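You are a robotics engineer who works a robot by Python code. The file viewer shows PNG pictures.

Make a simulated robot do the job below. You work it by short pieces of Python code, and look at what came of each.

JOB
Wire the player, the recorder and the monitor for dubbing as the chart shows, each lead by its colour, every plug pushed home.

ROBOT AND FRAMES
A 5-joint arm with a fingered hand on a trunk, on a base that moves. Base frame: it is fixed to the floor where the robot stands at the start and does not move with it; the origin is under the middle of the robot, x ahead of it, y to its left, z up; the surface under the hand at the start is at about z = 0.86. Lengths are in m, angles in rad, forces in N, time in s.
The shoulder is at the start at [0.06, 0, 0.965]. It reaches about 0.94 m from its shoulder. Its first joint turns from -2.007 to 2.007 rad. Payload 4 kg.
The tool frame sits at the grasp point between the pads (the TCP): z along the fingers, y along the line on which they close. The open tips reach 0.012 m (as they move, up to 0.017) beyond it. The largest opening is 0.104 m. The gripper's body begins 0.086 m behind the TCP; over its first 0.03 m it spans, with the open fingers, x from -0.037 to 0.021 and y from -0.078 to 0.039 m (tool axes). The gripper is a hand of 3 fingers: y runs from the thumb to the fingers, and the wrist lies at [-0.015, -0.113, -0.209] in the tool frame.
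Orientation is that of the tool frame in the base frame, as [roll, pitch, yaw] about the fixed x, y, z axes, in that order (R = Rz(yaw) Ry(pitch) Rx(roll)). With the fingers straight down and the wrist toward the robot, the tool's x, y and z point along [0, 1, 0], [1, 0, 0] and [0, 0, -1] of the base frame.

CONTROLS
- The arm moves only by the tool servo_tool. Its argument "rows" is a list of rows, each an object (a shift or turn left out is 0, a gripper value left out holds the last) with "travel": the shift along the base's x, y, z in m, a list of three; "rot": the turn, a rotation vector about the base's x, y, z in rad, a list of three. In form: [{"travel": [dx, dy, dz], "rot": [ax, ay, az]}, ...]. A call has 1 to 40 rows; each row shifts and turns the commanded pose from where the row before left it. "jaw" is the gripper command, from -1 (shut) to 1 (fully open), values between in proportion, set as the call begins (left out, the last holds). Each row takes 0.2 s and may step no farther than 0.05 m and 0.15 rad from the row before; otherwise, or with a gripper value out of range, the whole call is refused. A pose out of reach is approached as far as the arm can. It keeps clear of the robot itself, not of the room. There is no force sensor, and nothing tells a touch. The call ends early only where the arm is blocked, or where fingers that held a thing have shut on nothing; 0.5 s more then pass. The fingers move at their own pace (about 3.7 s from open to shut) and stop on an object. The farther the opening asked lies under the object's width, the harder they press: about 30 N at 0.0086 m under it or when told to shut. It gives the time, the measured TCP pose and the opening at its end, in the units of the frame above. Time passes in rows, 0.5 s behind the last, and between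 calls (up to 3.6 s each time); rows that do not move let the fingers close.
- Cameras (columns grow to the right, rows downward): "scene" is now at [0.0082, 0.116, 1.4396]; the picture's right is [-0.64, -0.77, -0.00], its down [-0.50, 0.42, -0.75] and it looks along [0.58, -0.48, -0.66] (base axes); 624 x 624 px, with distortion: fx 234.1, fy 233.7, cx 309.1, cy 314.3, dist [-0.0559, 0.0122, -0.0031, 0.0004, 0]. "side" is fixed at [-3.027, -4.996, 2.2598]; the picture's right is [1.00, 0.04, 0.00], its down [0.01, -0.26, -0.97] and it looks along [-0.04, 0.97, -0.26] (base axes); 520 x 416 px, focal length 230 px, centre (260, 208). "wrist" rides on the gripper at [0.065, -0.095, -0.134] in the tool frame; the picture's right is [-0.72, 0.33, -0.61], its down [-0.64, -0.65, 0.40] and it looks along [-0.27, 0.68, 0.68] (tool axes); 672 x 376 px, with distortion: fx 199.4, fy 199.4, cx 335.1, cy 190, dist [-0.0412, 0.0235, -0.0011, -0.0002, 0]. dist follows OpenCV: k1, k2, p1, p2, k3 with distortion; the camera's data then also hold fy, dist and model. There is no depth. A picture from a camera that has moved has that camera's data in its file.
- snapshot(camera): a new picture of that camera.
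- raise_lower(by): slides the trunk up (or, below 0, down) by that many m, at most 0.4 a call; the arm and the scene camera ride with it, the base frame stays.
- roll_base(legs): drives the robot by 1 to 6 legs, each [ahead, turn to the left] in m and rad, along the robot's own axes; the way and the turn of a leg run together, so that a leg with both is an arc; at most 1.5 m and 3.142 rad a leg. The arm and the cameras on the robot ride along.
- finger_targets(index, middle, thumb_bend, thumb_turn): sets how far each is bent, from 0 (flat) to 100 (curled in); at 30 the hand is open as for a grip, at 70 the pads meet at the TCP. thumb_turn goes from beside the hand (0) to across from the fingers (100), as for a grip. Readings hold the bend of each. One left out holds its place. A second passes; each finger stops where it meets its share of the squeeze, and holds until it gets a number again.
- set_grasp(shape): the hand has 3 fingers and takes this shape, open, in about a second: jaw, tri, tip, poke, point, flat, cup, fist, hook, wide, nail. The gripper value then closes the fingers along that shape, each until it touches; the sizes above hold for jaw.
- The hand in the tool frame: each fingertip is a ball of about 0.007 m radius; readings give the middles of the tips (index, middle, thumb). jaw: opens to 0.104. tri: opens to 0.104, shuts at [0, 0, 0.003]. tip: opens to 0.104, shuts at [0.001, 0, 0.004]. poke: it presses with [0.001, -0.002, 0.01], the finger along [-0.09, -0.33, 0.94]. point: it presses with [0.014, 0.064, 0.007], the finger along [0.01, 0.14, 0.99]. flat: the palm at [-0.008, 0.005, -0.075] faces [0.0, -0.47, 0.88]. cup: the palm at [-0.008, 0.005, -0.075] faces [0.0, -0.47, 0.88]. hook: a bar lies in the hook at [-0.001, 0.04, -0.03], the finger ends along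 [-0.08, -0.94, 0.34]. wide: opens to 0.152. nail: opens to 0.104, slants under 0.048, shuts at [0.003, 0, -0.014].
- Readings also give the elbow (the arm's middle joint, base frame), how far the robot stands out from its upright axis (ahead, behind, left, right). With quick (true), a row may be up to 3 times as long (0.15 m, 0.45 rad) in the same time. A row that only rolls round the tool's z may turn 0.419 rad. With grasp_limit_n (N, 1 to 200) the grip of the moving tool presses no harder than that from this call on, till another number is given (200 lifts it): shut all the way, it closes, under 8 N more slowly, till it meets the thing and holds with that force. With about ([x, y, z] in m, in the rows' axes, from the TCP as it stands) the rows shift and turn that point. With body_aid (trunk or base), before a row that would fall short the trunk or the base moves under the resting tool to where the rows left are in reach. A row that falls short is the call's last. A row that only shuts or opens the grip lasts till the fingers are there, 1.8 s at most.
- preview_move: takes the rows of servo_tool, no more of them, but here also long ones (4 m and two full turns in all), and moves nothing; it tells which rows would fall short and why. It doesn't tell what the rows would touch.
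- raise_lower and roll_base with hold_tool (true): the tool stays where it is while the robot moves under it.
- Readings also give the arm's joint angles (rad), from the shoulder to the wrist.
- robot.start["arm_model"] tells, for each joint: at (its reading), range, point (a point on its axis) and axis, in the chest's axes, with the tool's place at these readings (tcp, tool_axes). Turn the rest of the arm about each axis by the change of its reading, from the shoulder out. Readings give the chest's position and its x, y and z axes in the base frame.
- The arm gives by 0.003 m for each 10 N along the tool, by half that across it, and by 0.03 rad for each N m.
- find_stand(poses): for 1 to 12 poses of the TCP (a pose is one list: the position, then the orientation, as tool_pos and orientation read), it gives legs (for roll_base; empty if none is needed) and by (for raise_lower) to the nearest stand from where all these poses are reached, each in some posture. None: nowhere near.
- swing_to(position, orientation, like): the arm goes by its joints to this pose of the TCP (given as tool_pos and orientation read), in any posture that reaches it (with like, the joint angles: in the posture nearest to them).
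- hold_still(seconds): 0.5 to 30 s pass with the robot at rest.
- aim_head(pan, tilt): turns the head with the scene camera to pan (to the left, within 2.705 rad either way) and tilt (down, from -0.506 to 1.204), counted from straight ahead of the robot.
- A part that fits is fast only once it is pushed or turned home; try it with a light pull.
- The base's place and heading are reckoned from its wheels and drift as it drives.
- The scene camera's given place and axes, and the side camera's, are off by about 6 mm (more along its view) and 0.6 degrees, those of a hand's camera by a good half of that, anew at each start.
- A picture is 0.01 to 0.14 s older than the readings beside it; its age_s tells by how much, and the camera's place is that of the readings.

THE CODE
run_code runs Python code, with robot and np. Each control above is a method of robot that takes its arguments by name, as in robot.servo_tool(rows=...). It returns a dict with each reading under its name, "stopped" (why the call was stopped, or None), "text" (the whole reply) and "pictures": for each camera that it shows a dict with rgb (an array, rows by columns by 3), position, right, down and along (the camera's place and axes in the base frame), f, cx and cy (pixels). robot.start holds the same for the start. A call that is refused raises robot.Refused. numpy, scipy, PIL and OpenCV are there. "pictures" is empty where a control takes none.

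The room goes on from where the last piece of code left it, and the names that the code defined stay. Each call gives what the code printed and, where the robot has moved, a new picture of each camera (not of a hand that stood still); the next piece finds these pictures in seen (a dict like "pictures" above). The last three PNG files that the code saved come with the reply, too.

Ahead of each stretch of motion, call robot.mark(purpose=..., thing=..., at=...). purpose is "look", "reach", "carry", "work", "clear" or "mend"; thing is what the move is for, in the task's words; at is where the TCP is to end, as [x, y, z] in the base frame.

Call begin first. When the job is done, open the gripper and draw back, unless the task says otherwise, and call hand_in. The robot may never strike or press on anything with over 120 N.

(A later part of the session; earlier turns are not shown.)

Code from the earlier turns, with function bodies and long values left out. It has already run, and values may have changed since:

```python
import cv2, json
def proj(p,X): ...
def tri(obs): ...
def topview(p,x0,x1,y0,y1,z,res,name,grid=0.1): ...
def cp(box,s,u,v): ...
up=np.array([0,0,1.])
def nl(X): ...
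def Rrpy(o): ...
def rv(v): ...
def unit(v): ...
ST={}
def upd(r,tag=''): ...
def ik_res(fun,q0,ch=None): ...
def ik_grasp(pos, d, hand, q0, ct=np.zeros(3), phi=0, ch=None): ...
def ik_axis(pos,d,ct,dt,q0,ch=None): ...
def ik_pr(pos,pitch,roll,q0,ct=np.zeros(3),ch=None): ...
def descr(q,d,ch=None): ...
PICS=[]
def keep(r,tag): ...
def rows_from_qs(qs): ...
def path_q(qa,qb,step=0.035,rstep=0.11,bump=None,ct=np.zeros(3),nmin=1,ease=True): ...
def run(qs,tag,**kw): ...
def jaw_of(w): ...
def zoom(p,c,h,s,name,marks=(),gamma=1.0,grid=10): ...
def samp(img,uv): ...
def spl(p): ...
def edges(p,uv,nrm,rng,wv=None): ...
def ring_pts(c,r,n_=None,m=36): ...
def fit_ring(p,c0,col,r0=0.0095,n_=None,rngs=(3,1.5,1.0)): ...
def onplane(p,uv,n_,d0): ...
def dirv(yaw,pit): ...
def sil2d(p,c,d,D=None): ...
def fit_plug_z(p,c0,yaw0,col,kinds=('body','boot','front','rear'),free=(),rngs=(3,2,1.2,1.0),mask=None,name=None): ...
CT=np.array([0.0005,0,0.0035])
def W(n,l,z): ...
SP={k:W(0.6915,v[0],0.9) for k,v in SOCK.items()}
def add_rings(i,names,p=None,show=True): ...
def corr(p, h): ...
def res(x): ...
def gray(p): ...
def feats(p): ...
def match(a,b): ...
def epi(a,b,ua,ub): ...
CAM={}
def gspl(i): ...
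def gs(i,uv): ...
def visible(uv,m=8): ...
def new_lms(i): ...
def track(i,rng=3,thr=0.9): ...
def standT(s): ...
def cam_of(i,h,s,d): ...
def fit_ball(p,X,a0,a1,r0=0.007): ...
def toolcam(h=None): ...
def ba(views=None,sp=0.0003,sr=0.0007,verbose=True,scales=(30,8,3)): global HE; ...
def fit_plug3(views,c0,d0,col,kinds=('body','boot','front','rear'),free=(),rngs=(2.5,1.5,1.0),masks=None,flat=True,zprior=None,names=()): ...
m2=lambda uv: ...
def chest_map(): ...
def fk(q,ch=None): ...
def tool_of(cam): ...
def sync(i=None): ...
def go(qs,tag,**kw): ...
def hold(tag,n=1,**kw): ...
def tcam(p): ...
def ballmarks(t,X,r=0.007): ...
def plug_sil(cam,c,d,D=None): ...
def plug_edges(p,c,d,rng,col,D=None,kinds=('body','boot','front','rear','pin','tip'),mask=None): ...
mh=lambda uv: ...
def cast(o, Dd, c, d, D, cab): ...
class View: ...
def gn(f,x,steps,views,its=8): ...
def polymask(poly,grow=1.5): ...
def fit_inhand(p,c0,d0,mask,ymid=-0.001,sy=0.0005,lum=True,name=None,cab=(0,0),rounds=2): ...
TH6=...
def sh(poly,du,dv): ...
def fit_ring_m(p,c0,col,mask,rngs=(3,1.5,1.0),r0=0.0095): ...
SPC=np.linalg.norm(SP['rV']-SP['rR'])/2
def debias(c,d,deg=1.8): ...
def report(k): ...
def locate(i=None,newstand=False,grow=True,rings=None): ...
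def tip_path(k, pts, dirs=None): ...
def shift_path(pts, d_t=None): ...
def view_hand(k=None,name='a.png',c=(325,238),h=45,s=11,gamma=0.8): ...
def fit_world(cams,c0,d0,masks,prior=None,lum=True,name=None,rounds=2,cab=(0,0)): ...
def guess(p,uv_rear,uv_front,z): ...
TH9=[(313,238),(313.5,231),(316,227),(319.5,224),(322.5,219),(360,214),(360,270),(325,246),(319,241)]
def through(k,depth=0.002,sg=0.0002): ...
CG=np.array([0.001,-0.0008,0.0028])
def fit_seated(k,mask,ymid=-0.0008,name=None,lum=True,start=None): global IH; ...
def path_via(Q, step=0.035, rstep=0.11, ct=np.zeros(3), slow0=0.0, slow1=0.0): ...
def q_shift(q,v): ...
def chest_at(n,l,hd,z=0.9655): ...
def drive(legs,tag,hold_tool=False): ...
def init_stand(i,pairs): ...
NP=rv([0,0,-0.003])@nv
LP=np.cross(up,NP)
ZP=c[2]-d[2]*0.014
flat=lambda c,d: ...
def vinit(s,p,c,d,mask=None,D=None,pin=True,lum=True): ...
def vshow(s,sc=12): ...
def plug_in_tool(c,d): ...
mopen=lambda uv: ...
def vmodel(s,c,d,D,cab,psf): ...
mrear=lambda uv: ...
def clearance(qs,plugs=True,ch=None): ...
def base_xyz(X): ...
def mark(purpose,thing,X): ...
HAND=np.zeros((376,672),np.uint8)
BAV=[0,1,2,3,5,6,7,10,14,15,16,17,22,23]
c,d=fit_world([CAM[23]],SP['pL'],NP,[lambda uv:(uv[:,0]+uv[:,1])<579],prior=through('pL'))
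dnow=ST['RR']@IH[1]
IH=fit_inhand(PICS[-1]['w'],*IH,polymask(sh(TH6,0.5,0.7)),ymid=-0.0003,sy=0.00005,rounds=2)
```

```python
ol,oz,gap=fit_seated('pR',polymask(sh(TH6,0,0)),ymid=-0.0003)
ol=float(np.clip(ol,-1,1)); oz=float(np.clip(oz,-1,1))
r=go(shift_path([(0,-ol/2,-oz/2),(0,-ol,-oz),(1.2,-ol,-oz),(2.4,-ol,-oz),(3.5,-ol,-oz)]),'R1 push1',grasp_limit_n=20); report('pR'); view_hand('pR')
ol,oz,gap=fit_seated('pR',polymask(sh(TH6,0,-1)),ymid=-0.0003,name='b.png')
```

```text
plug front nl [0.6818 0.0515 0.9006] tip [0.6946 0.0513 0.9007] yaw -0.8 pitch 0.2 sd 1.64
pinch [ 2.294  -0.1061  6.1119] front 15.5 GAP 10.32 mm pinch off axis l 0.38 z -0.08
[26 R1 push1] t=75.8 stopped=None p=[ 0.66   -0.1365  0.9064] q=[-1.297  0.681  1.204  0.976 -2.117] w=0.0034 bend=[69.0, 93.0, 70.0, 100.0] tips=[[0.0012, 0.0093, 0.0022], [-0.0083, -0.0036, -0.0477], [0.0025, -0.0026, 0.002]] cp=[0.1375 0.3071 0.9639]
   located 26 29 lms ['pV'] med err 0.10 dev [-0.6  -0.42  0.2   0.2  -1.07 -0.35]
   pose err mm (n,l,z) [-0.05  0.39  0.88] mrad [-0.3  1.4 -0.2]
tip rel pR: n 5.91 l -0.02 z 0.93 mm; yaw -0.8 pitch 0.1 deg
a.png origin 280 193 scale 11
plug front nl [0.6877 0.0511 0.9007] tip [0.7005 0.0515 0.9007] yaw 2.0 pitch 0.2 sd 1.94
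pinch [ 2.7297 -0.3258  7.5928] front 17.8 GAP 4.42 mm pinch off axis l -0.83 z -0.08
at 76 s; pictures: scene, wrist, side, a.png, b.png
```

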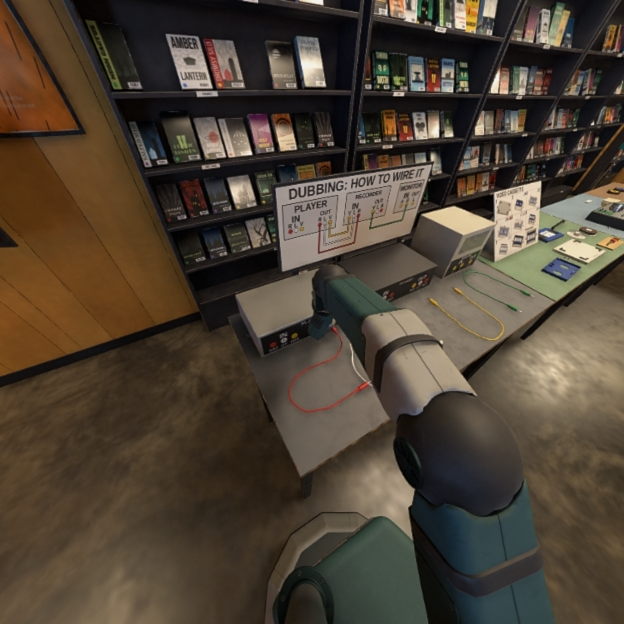

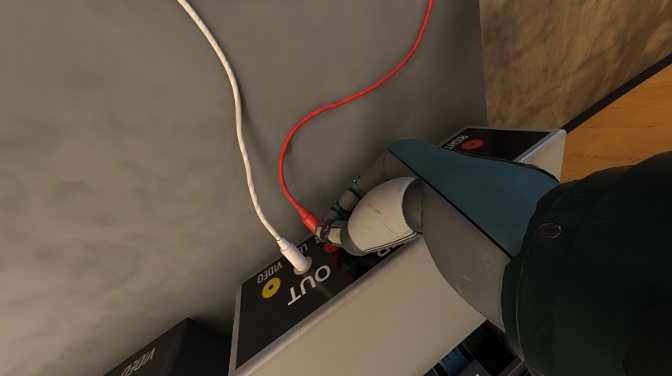

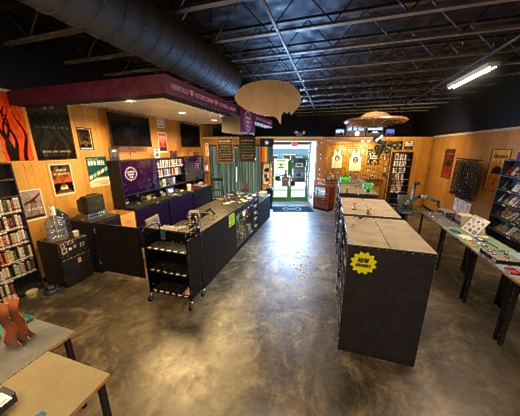

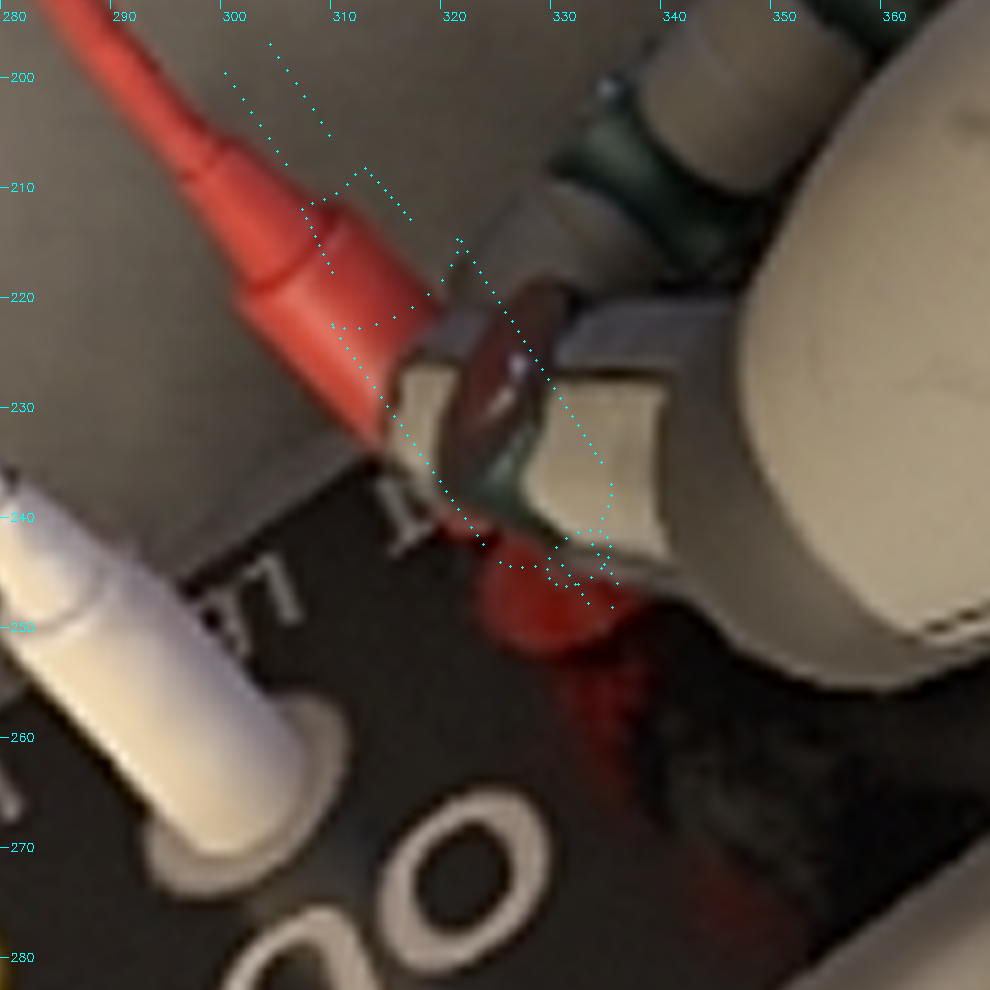

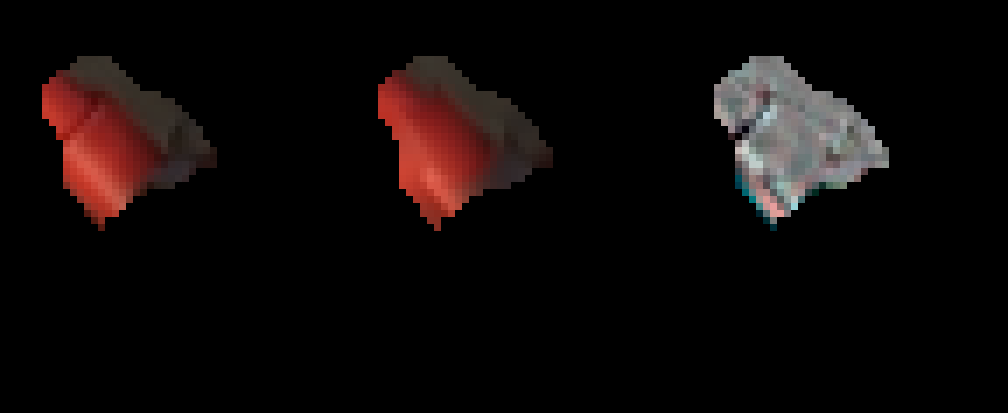

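```python
c,d=guess(CAM[26],(306.3,216),(317,228),0.897)
c9,d9=fit_world([CAM[26]],c,d,[polymask(sh(TH9,1.5,-3))],prior=through('pR'),rounds=3)
def regrip_open(k,gap,tag,w=0.022,back=0.0195,zc=0.0005):
    dt=NP@ST['RR']; dt[1]=0.5*dt[1]; dt=unit(dt)
    qb,e=ik_axis(SP[k]-NP*(gap+back),NP,np.array([0.001,-0.0005,zc]),dt,ST['qc']); assert e<1e-4
    qs=path_q(ST['qc'],qb,step=0.004,ct=CG); clearance(qs)
    return go([qs[0]]+qs,tag,jaw=jaw_of(w))
mark('mend','red plug, slipped in the fingers',SP['pR']-NP*0.03)
r=regrip_open('pR',(SP['pR']-c9)@NP,'R1 regrip')
i=len(PICS)-1; zoom(CAM[i],(322,232),40,12,'a.png',marks=sil2d(CAM[i],c9,d9)[0],gamma=0.8);
```

```text
plug front nl [0.6829 0.0498 0.8982] tip [0.6953 0.0515 0.9009] yaw 7.8 pitch 12.3 sd 1.68
clear mm: {'player': (12, 't0', 0), 'table': (25, 'i1', 3), 'pL': (11, 't0', 3)} rows 3
[27 R1 regrip] t=77.6 stopped=None p=[ 0.6544 -0.1389  0.9003] q=[-1.288  0.67   1.241  0.941 -2.114] w=0.0220 bend=[61.0, 93.0, 62.0, 100.0] tips=[[0.0008, 0.0183, 0.0038], [-0.0098, -0.0045, -0.0472], [-0.0001, -0.0188, 0.0034]] cp=[0.1376 0.3069 0.9638]
   located 27 32 lms ['pIR', 'pV'] med err 0.10 dev [ 0.08  0.02  0.35 -0.14  0.03 -0.89]
   pose err mm (n,l,z) [ 1.01 -0.64 -0.24] mrad [2.2 5.  2.1]
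a.png origin 282 192 scale 12
at 78 s; pictures: scene, wrist, side, a.png
```

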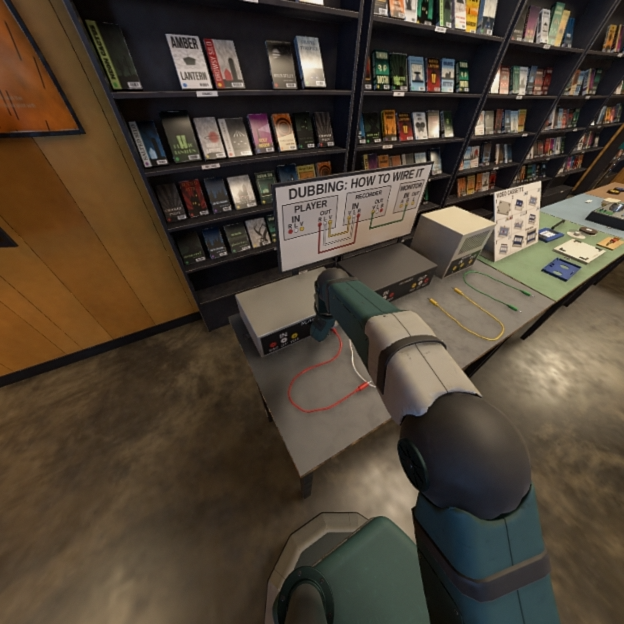

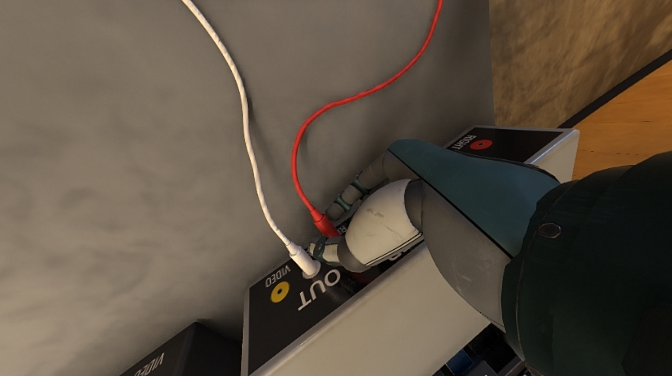

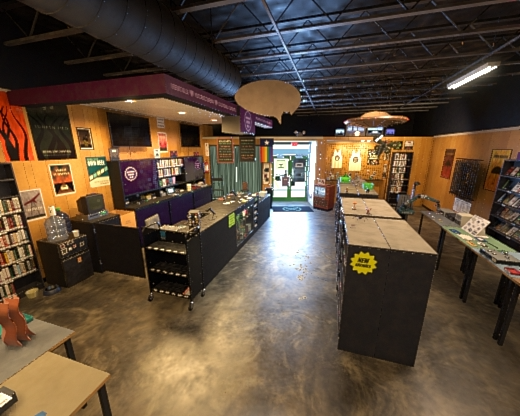

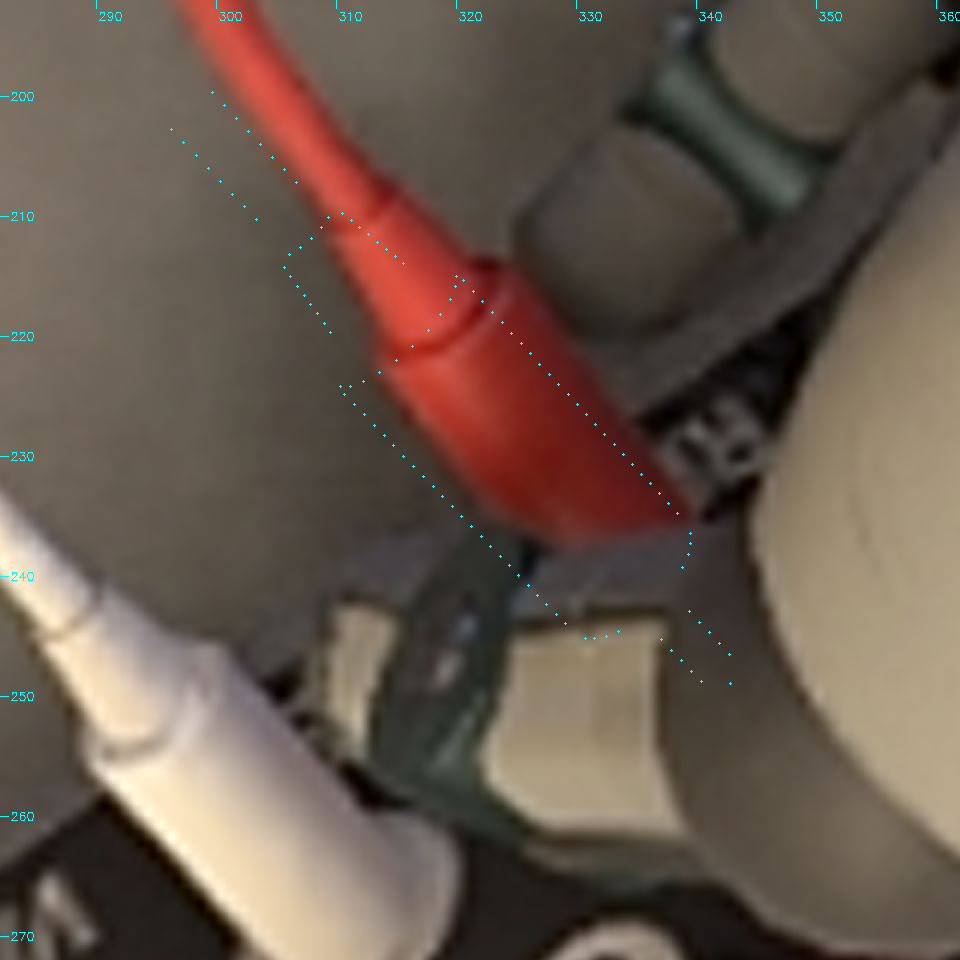

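```python
c,d=guess(CAM[27],(319,217.5),(331,234),0.898)
mo2=lambda uv:(uv[:,1]+0.2*(uv[:,0]-330))<233.5
c10,d10=fit_world([CAM[27]],c,d,[mo2],prior=through('pR'),rounds=3); IH=plug_in_tool(c10,d10); print((SP['pR']-c10)@NP)
plug_in_tool(SP['pR']-NP*((SP['pR']-c10)@NP),NP)
```

```text
plug front nl [0.6829 0.0508 0.899 ] tip [0.6955 0.0514 0.9009] yaw 2.5 pitch 8.5 sd 1.58
plug in tool: pinch [0.48 1.79 4.19] front 16.9 beta 13.3 yaw -5.6 tips above axis 31.71
0.0092239501154813
plug in tool: pinch [-0.67 -0.24  0.49] front 16.9 beta 21.3 yaw -1.5 tips above axis 31.71
at 78 s; pictures: none, as the robot has not moved
```

```python
def regrip_shut(k,c,d,tag,back=0.0185):
    global IH
    cg=np.array([0.0005,-0.0003,0.0015]); dt=NP@ST['RR']; qa=ST['qc']; gap=(SP[k]-c)@NP
    qb,e=ik_axis(c-d*back,NP,cg,dt,qa); qc,e=ik_axis(SP[k]-NP*(gap+back-0.0008),NP,cg,dt,qb)
    r=go([qa,qb,qb,qb,qb,qb,(qb+qc)/2,qc],tag,jaw=-1,grasp_limit_n=30); IH=(cg+dt*(back-0.0005),dt)
regrip_shut('pR',c10,d10,'R1 regrip shut'); view_hand('pR')
ol,oz,gap=fit_seated('pR',polymask(sh(TH6,1,0)),ymid=-0.0004,name='b.png')
```

```text
[28 R1 regrip shut] t=79.4 stopped=None p=[ 0.6548 -0.1378  0.8999] q=[-1.29   0.67   1.239  0.942 -2.103] w=0.0057 bend=[72.0, 99.0, 68.0, 100.0] tips=[[0.003, 0.0025, 0.0022], [-0.0095, -0.0027, -0.0562], [-0.0011, -0.0056, 0.0009]] cp=[0.1377 0.3069 0.9638]
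   located 28 31 lms ['pIR', 'pV'] med err 0.08 dev [-0.03  0.55  0.64 -0.11  0.02 -4.02]
   pose err mm (n,l,z) [ 0.22 -0.04 -0.78] mrad [ 1.3 -1.  -5.7]
a.png origin 280 193 scale 11
plug front nl [0.6833 0.0518 0.901 ] tip [0.696  0.0512 0.9006] yaw -2.8 pitch -1.7 sd 1.25
pinch [-0.4683 -0.4039 -0.4294] front 17.7 GAP 8.83 mm pinch off axis l 1.38 z 0.83
at 79 s; pictures: scene, wrist, side, a.png, b.png
```

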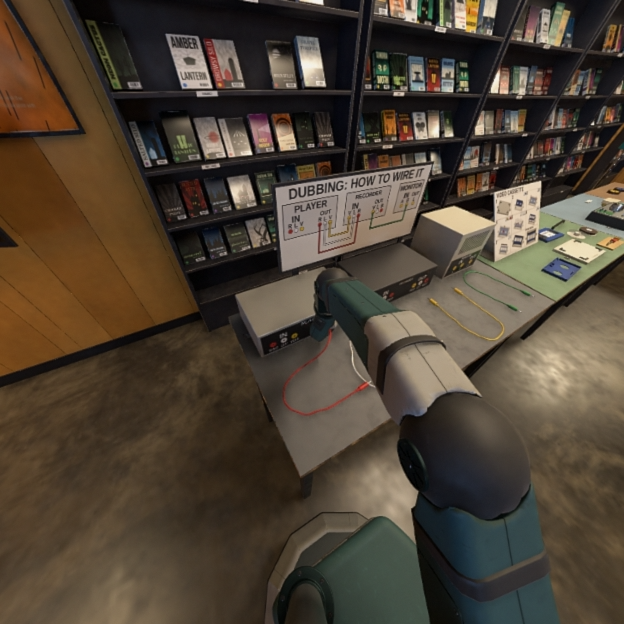

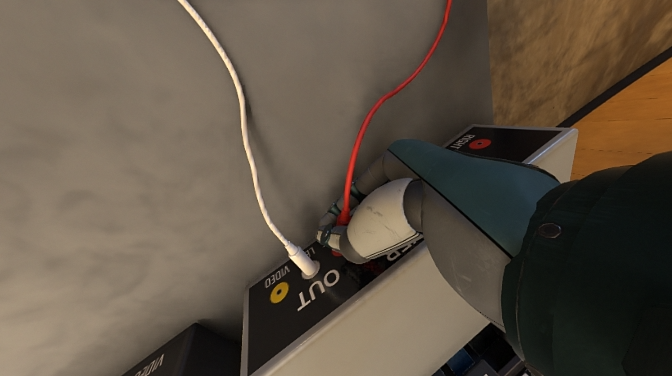

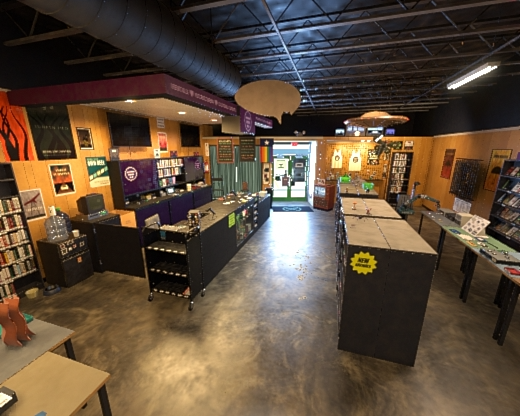

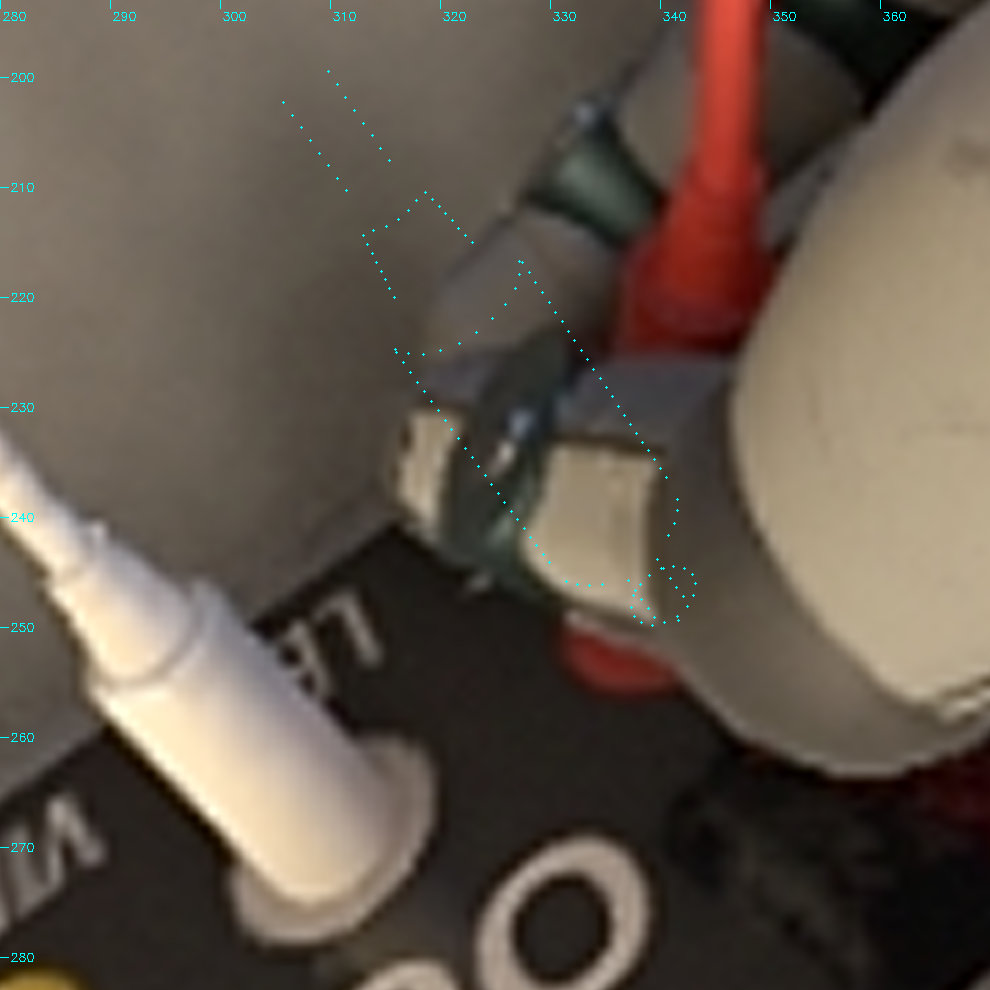

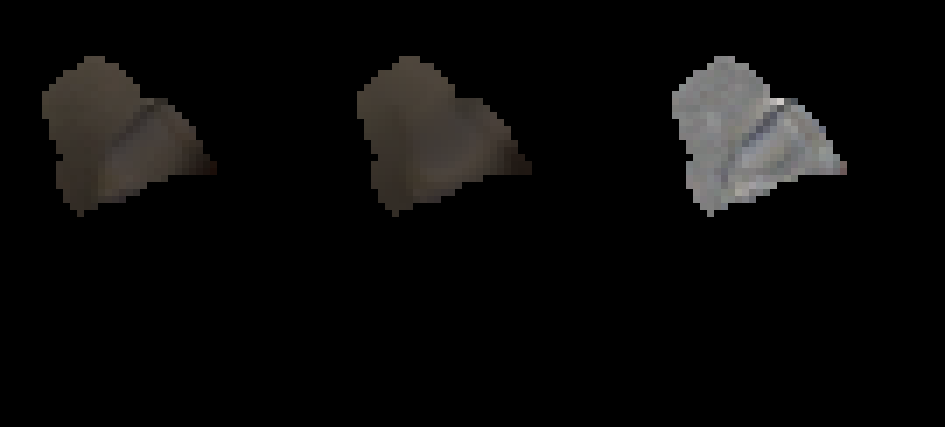

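```python
p=robot.snapshot(camera='wrist')['pictures']['wrist']; zoom(p,(338,222),30,15,'a.png',gamma=0.7)
i=28; t=toolcam()
a=onplane(t,[(343,219.5),(345.7,208.5)],np.array([0,1.,0]),-0.001); d=unit(a[0]-a[1]); c=a[0]+d*0.028; print(a,d)
mk=lambda uv:(uv[:,1]<223.5)&((uv[:,0]+0.42*(uv[:,1]-222))<346)
cw,dw=ST['P']+ST['RR']@c,ST['RR']@d
print('tip',nl(cw+dw*0.0128),nl(SP['pR']))
rear=ST['P']+ST['RR']@a[0]; print('rear to socket',np.linalg.norm(SP['pR']-rear),nl(SP['pR']-rear),proj(CAM[i],[rear,rear-unit(SP['pR']-rear)*0.01]))
dw=unit(SP['pR']-rear); c1,d1=fit_world([CAM[i]],rear+dw*0.028,dw,[mk],rounds=3,name='b.png'); plug_in_tool(c1,d1)
zoom(PICS[-1]['s'],(330,328),22,16,'c.png',gamma=0.7);
```

```text
a.png origin 308 192 scale 15
[[ 0.0012 -0.001  -0.0222]
 [ 0.0088 -0.001  -0.0339]] [-0.5466  0.      0.8374]
tip [[0.6892 0.0498 0.8986]] [[0.6921 0.0513 0.9007]]
rear to socket 0.0417584547713479 [[ 0.0359 -0.0146 -0.0156]] [[343.     219.5   ]
 [343.8135 211.2757]]
plug front nl [0.6765 0.0537 0.907 ] tip [0.6868 0.0477 0.9023] yaw -30.2 pitch -21.5 sd 1.71
plug in tool: pinch [-10.33  -3.37  -3.85] front 3.6 beta 56.9 yaw -5.7 tips above axis 31.85
c.png origin 308 306 scale 16
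at 79 s; pictures: a.png, b.png, c.png
```

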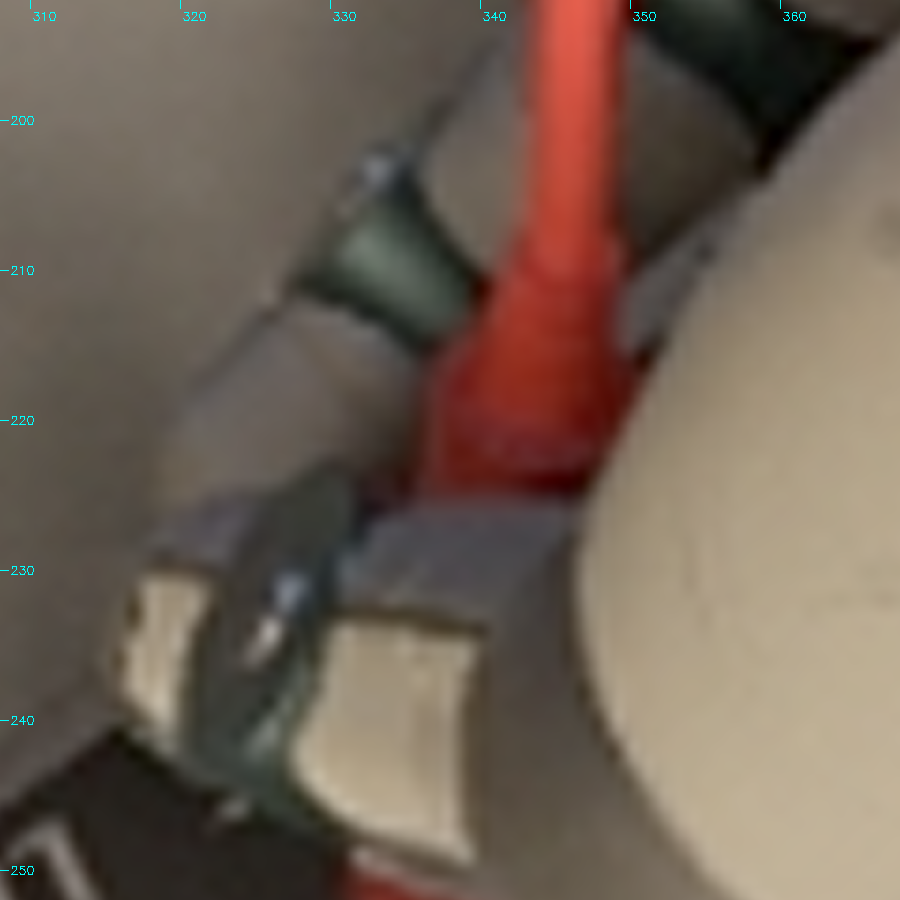

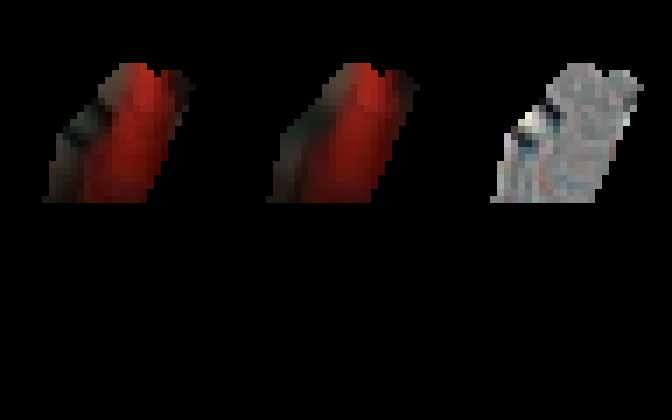

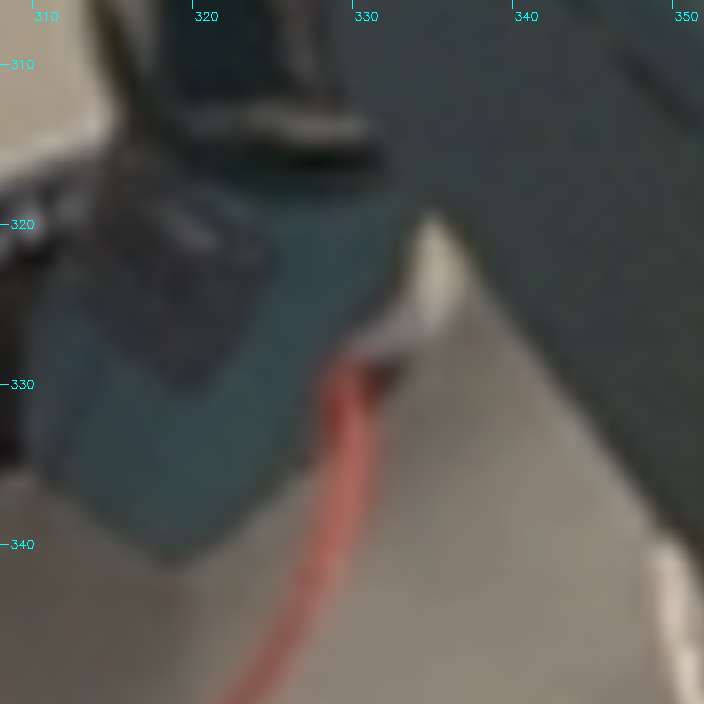

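```python
IH=(CT+ (NP@ST['RR'])*0.018,NP@ST['RR'])
r=go(shift_path([(0.7,-1.5,-1.5),(1,-3.5,-3.5),(1,-5.5,-5.7),(1,-7,-7.5)]),'R1 straighten')
i=len(PICS)-1; zoom(CAM[i],(338,228),36,13,'a.png',gamma=0.7,marks=proj(CAM[i],ring_pts(SP['pR'],0.003,NP,16)));
```

```text
[29 R1 straighten] t=80.7 stopped=None p=[ 0.6531 -0.1459  0.8919] q=[-1.279  0.686  1.236  0.93  -2.114] w=0.0023 bend=[71.0, 100.0, 69.0, 100.0] tips=[[0.0029, 0.0022, 0.0027], [-0.0091, -0.0021, -0.0596], [-0.0024, -0.0056, 0.0015]] cp=[0.1377 0.3069 0.9639]
   located 29 34 lms ['pIR', 'pV'] med err 0.12 dev [ 0.04  0.2  -0.   -0.65 -0.94 -1.06]
   pose err mm (n,l,z) [-0.23 -0.43 -0.44] mrad [ 1.5  1.7 -2.6]
a.png origin 302 192 scale 13
at 81 s; pictures: scene, wrist, side, a.png
```

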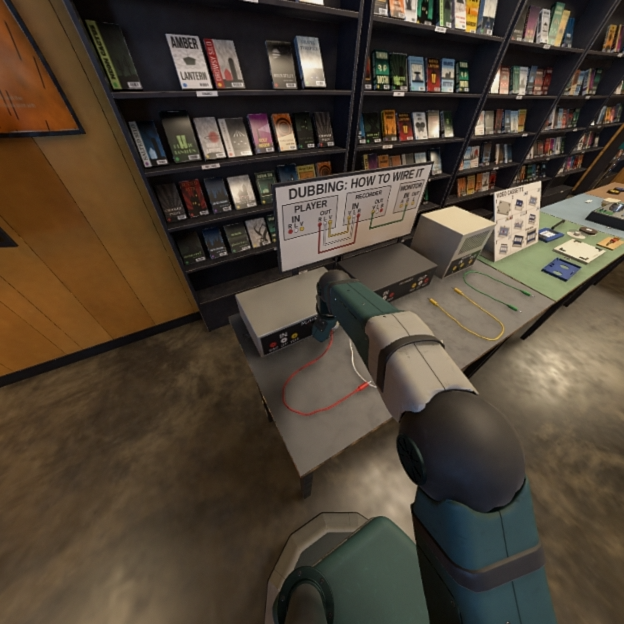

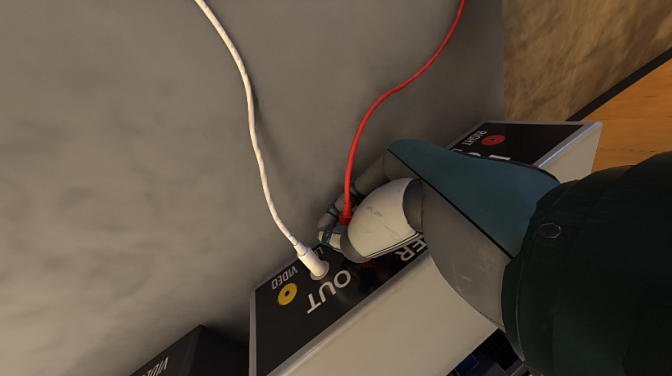

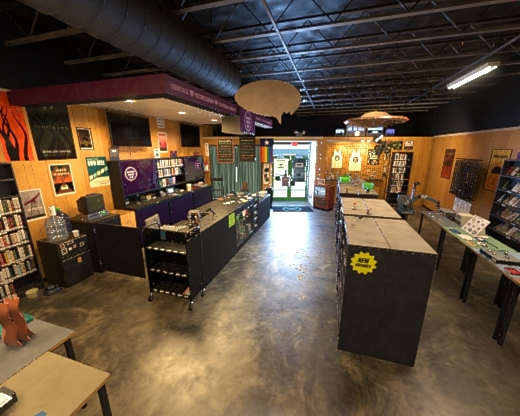

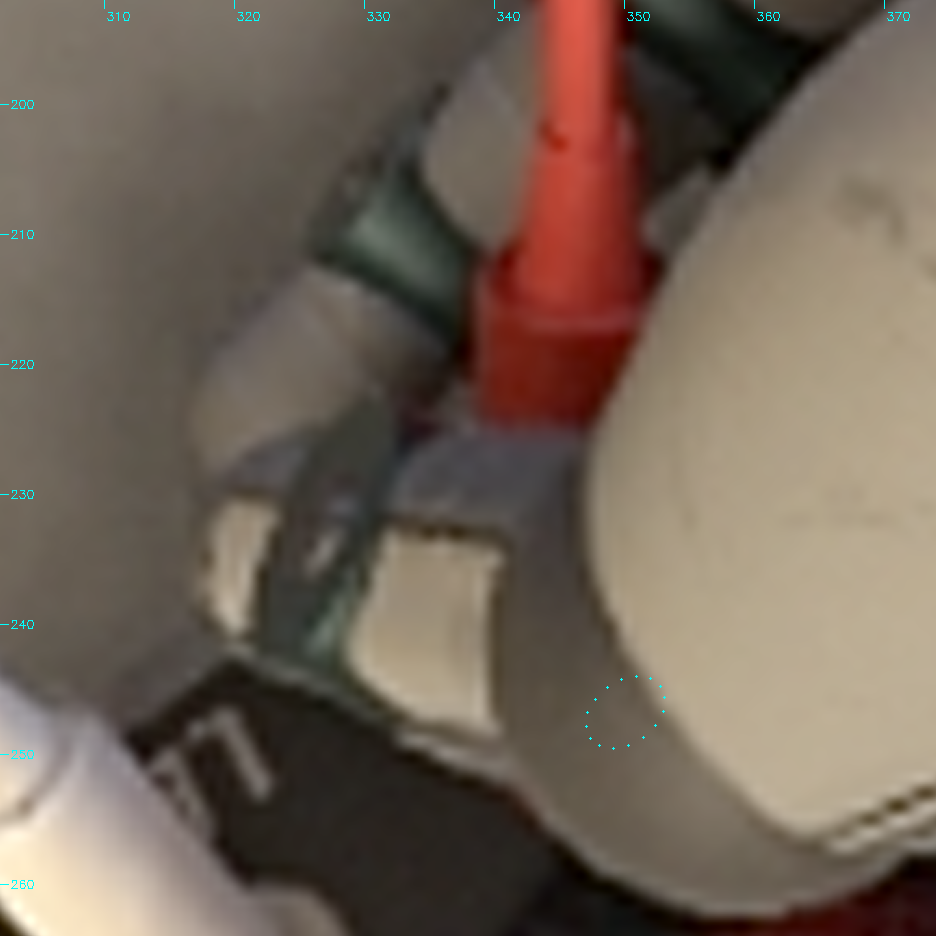

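```python
i=29; t=toolcam()
mk=lambda uv:(uv[:,1]<223.3)&((uv[:,0]+0.47*(uv[:,1]-222))<347)
a=onplane(t,[(346,213.5),(346.7,202)],np.array([0,1.,0]),-0.002); d=unit(a[0]-a[1]); c=a[0]+d*0.028; print(a,d)
for ym,sy in((-0.002,0.005),(-0.002,0.00005)):
    IH=fit_inhand(PICS[i]['w'],c,d,mk,ymid=ym,sy=sy,rounds=3,name='b.png'); report('pR'); print('rear',IH[0]-IH[1]*0.028)
view_hand('pR')
```

```text
[[ 0.0055 -0.002  -0.031 ]
 [ 0.0136 -0.002  -0.0407]] [-0.6434  0.      0.7655]
in hand: pinch pt mm [-13.57   0.83  -8.28] front -1.8 d [-0.6388  0.0596  0.767 ] beta 50.1 yaw 3.4 tip mm [-20.59   1.48   0.16] tip px [345.2726 239.4807] sd 1.72 sig [0.37 0.03 0.05 0.38 0.17]
tip rel pR: n -6.76 l 0.21 z -3.93 mm; yaw -16.5 pitch -23.9 deg
rear [ 0.0055 -0.0009 -0.0311]
in hand: pinch pt mm [-13.29  -2.    -9.71] front 4.3 d [-0.6746 -0.138   0.7252] beta 46.5 yaw -7.9 tip mm [-24.84  -4.36   2.71] tip px [344.8956 248.184 ] sd 1.66 sig [0.14 0.03 0.02 0.28 0.18]
tip rel pR: n -1.76 l -4.53 z -0.56 mm; yaw -22.9 pitch -13.4 deg
rear [ 0.0027  0.0013 -0.0269]
a.png origin 280 193 scale 11
at 81 s; pictures: b.png, a.png
```

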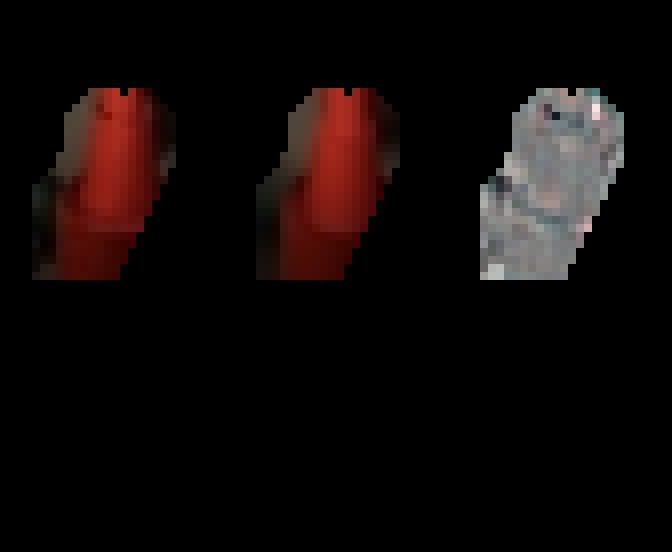

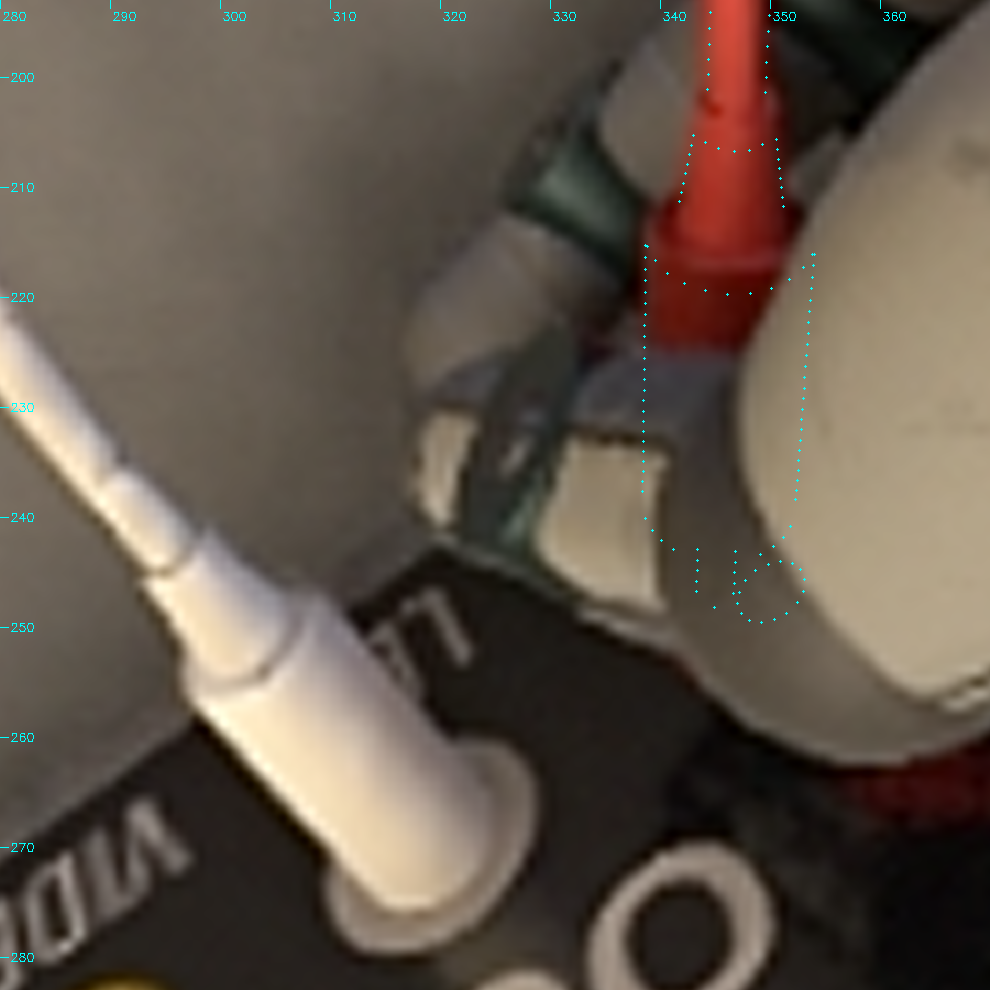

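```python
G=W(0.625,0.078,ZP+0.006); dg=rv([0,0,np.radians(-84)])@NP
q4,e=ik_grasp(G,dg,-1,np.array([-1.25,0.46,1.74,0.2,-0.6]),ct=CT); print(descr(q4,dg))
qa=ST['qc']; q1=q_shift(qa,-NP*0.012+LP*0.006+up*0.002)
qm=q_shift(0.3*q1+0.7*q4,up*0.006)
qs=path_via([qa,q1,qm,q4],step=0.015,rstep=0.1,slow0=1); clearance(qs)
mark('mend','red plug, to be laid down and pinched afresh',G)
r=go(qs,'R1 laid'); i=len(PICS)-1; zoom(CAM[i],(330,225),50,9,'a.png',gamma=0.7)
r=hold('R1 laid open',3,jaw=jaw_of(0.028),grasp_limit_n=8); i=len(PICS)-1; zoom(CAM[i],(320,225),50,9,'b.png',gamma=0.7);
```

```text
q=[-1.258  0.439  1.756  0.229 -0.527] beta=19.4 phi=0.0 cam=[0.5197 0.1743 0.9808]
clear mm: {'player': (16, 'm1', 0), 'table': (17, 'i1', 0), 'pL': (3, 't0', 0)} rows 19
[30 R1 laid] t=85.0 stopped=None p=[ 0.6237 -0.1009  0.8765] q=[-1.258  0.436  1.765  0.218 -0.529] w=0.0000 bend=[75.0, 100.0, 73.0, 100.0] tips=[[0.0038, -0.0091, -0.0014], [-0.0091, -0.0021, -0.0596], [-0.0059, 0.0031, -0.0018]] cp=[0.1377 0.3069 0.9639]
   located 30 121 lms ['pIL', 'pIV', 'rV', 'rL', 'rR', 'oV', 'oL'] med err 0.07 dev [ 0.23 -0.69 -0.63 -0.02 -0.72  1.02]
   pose err mm (n,l,z) [-0.23  0.27  0.52] mrad [-4.  -3.9  1.1]
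a.png origin 280 175 scale 9
[31 R1 laid open] t=86.6 stopped=None p=[ 0.6236 -0.1007  0.8764] q=[-1.258  0.436  1.765  0.218 -0.532] w=0.0261 bend=[58.0, 93.0, 60.0, 100.0] tips=[[-0.0004, 0.0208, 0.0041], [-0.0096, -0.0036, -0.0477], [0.0003, -0.0229, 0.0026]] cp=[0.1377 0.3069 0.9638]
   located 31 128 lms ['pIL', 'pIV', 'rV', 'rL', 'rR', 'oV', 'oL'] med err 0.07 dev [ 0.18 -0.68 -0.55  0.1  -0.69  0.82]
b.png origin 270 175 scale 9
at 87 s; pictures: scene, wrist, side, a.png, b.png
```

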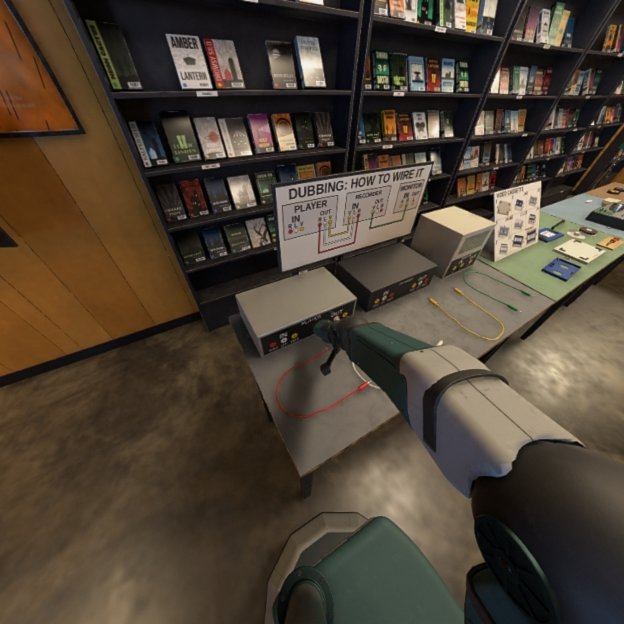

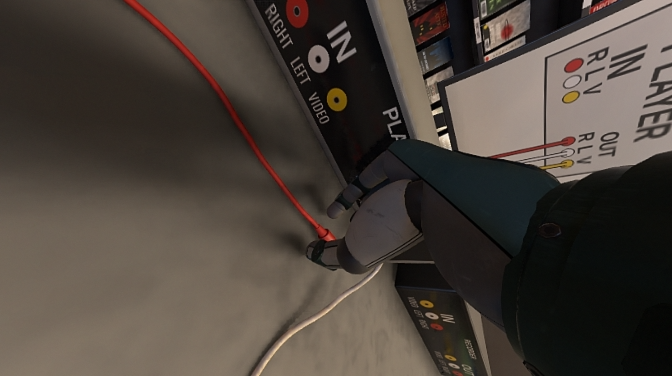

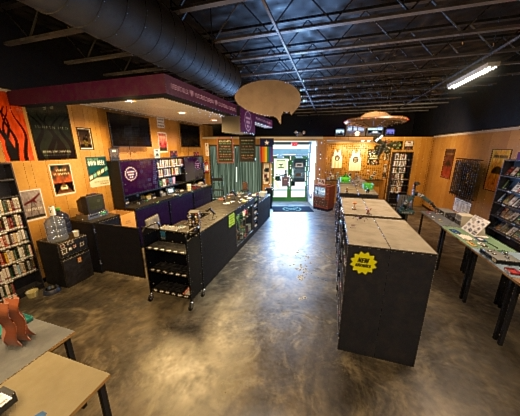

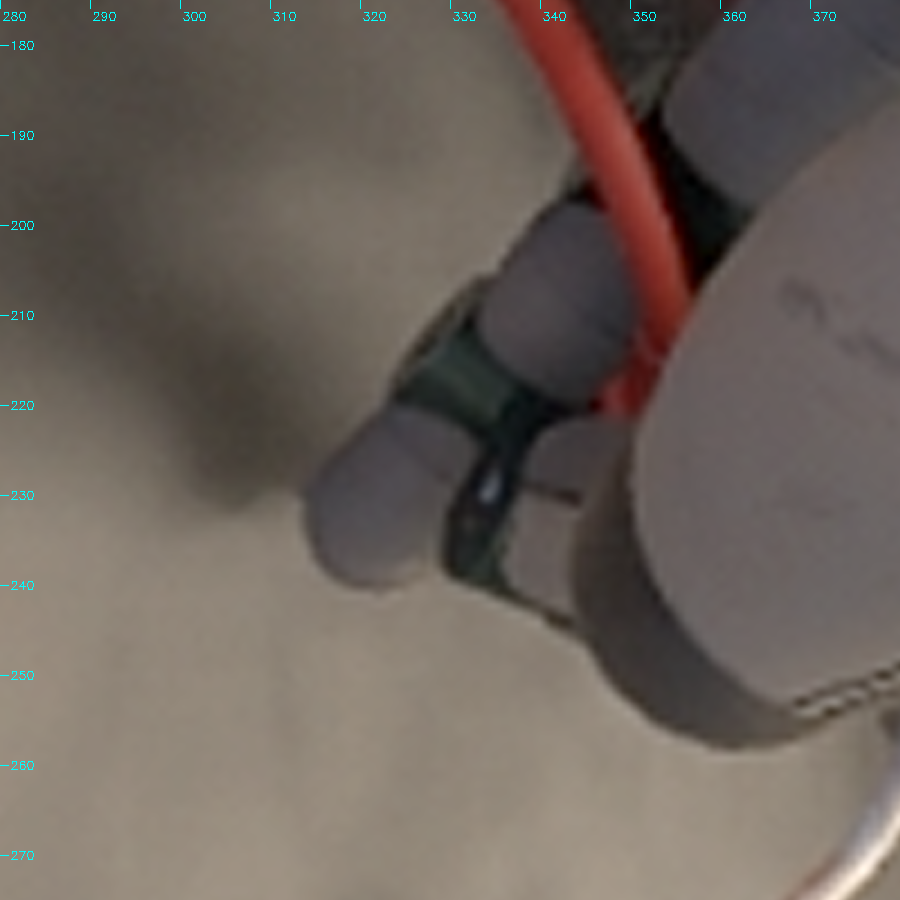

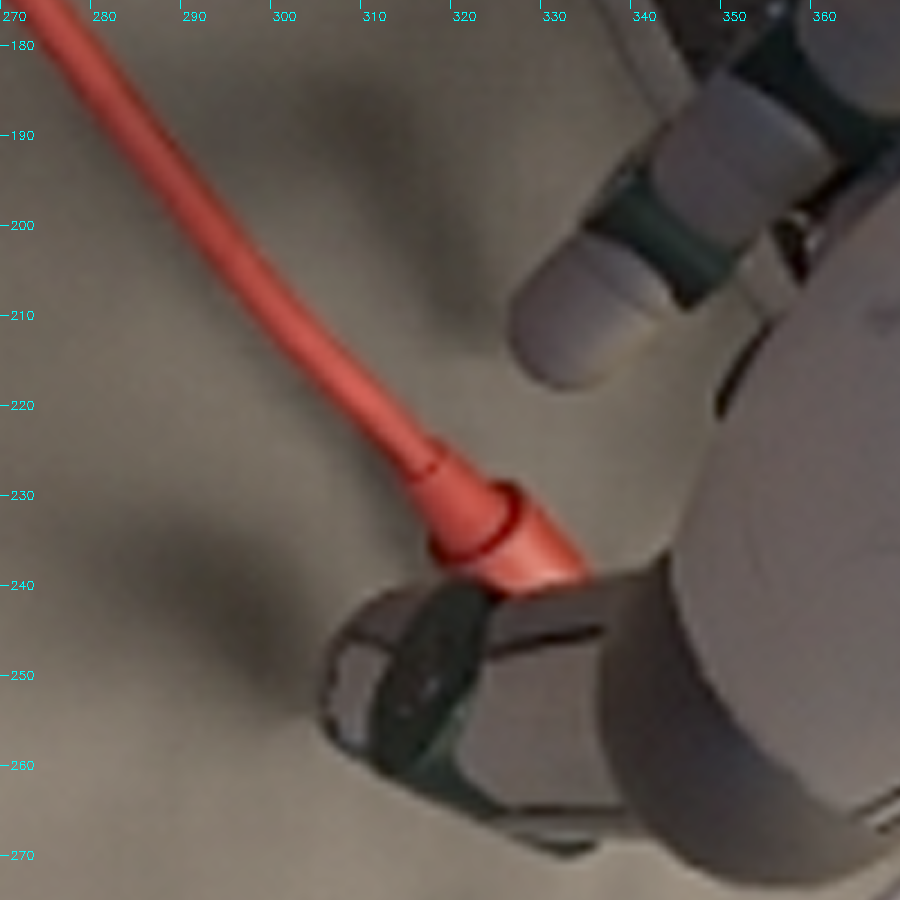

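```python
c,d=guess(CAM[31],(323,233),(329,239.5),ZP)
cR1,dR1=fit_world([CAM[31]],c,d,[lambda uv:uv[:,1]<237.5],prior=flat,rounds=3); plug_in_tool(cR1,dR1)
G=cR1-dR1*0.0182; G[2]=ZP+0.0029
q4,e=ik_grasp(G,dR1,-1,ST['qc'],ct=CT+[0,-0.0003,0]); print(descr(q4,dR1))
qa=ST['qc']; qs=[qa,q_shift(0.5*qa+0.5*q4,up*0.001),q_shift(q4,up*0.0015),q4]; clearance(qs)
r=go(qs,'R1 touch3')
cR1,dR1=fit_world([CAM[len(PICS)-1]],cR1,dR1,[mopen],prior=flat); IH=plug_in_tool(cR1,dR1); view_hand()
```

```text
plug front nl [0.6282 0.045  0.8665] tip [0.6297 0.0323 0.8665] yaw -83.0 pitch 0.0 sd 1.40
plug in tool: pinch [ 2.64 -0.65  9.54] front 33.6 beta 19.6 yaw 0.9 tips above axis 6.41
q=[-1.239  0.453  1.75   0.205 -0.578] beta=21.5 phi=0.0 cam=[0.5187 0.1613 0.9737]
clear mm: {'player': (26, 'm2', 2), 'table': (15, 'i1', 3), 'pL': (36, 'm1', 3)} rows 3
[32 R1 touch3] t=87.4 stopped=None p=[ 0.6201 -0.1162  0.8741] q=[-1.239  0.454  1.752  0.202 -0.578] w=0.0261 bend=[58.0, 93.0, 60.0, 100.0] tips=[[-0.0004, 0.0208, 0.0041], [-0.0096, -0.0036, -0.0477], [0.0, -0.0211, 0.003]] cp=[0.1377 0.3069 0.9639]
   located 32 119 lms ['pIL', 'pIV', 'rV', 'rL', 'rR', 'oV', 'oL'] med err 0.06 dev [-0.21  0.5   0.84 -0.99  1.65  0.73]
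   pose err mm (n,l,z) [-0.07 -0.21  0.33] mrad [ 0.6  0.2 -0.7]
plug front nl [0.6289 0.0451 0.8665] tip [0.6307 0.0324 0.8665] yaw -81.7 pitch 0.0 sd 1.62
plug in tool: pinch [1.68 0.13 6.5 ] front 18.0 beta 21.5 yaw 1.3 tips above axis 3.23
a.png origin 280 193 scale 11
at 87 s; pictures: scene, wrist, side, a.png
```

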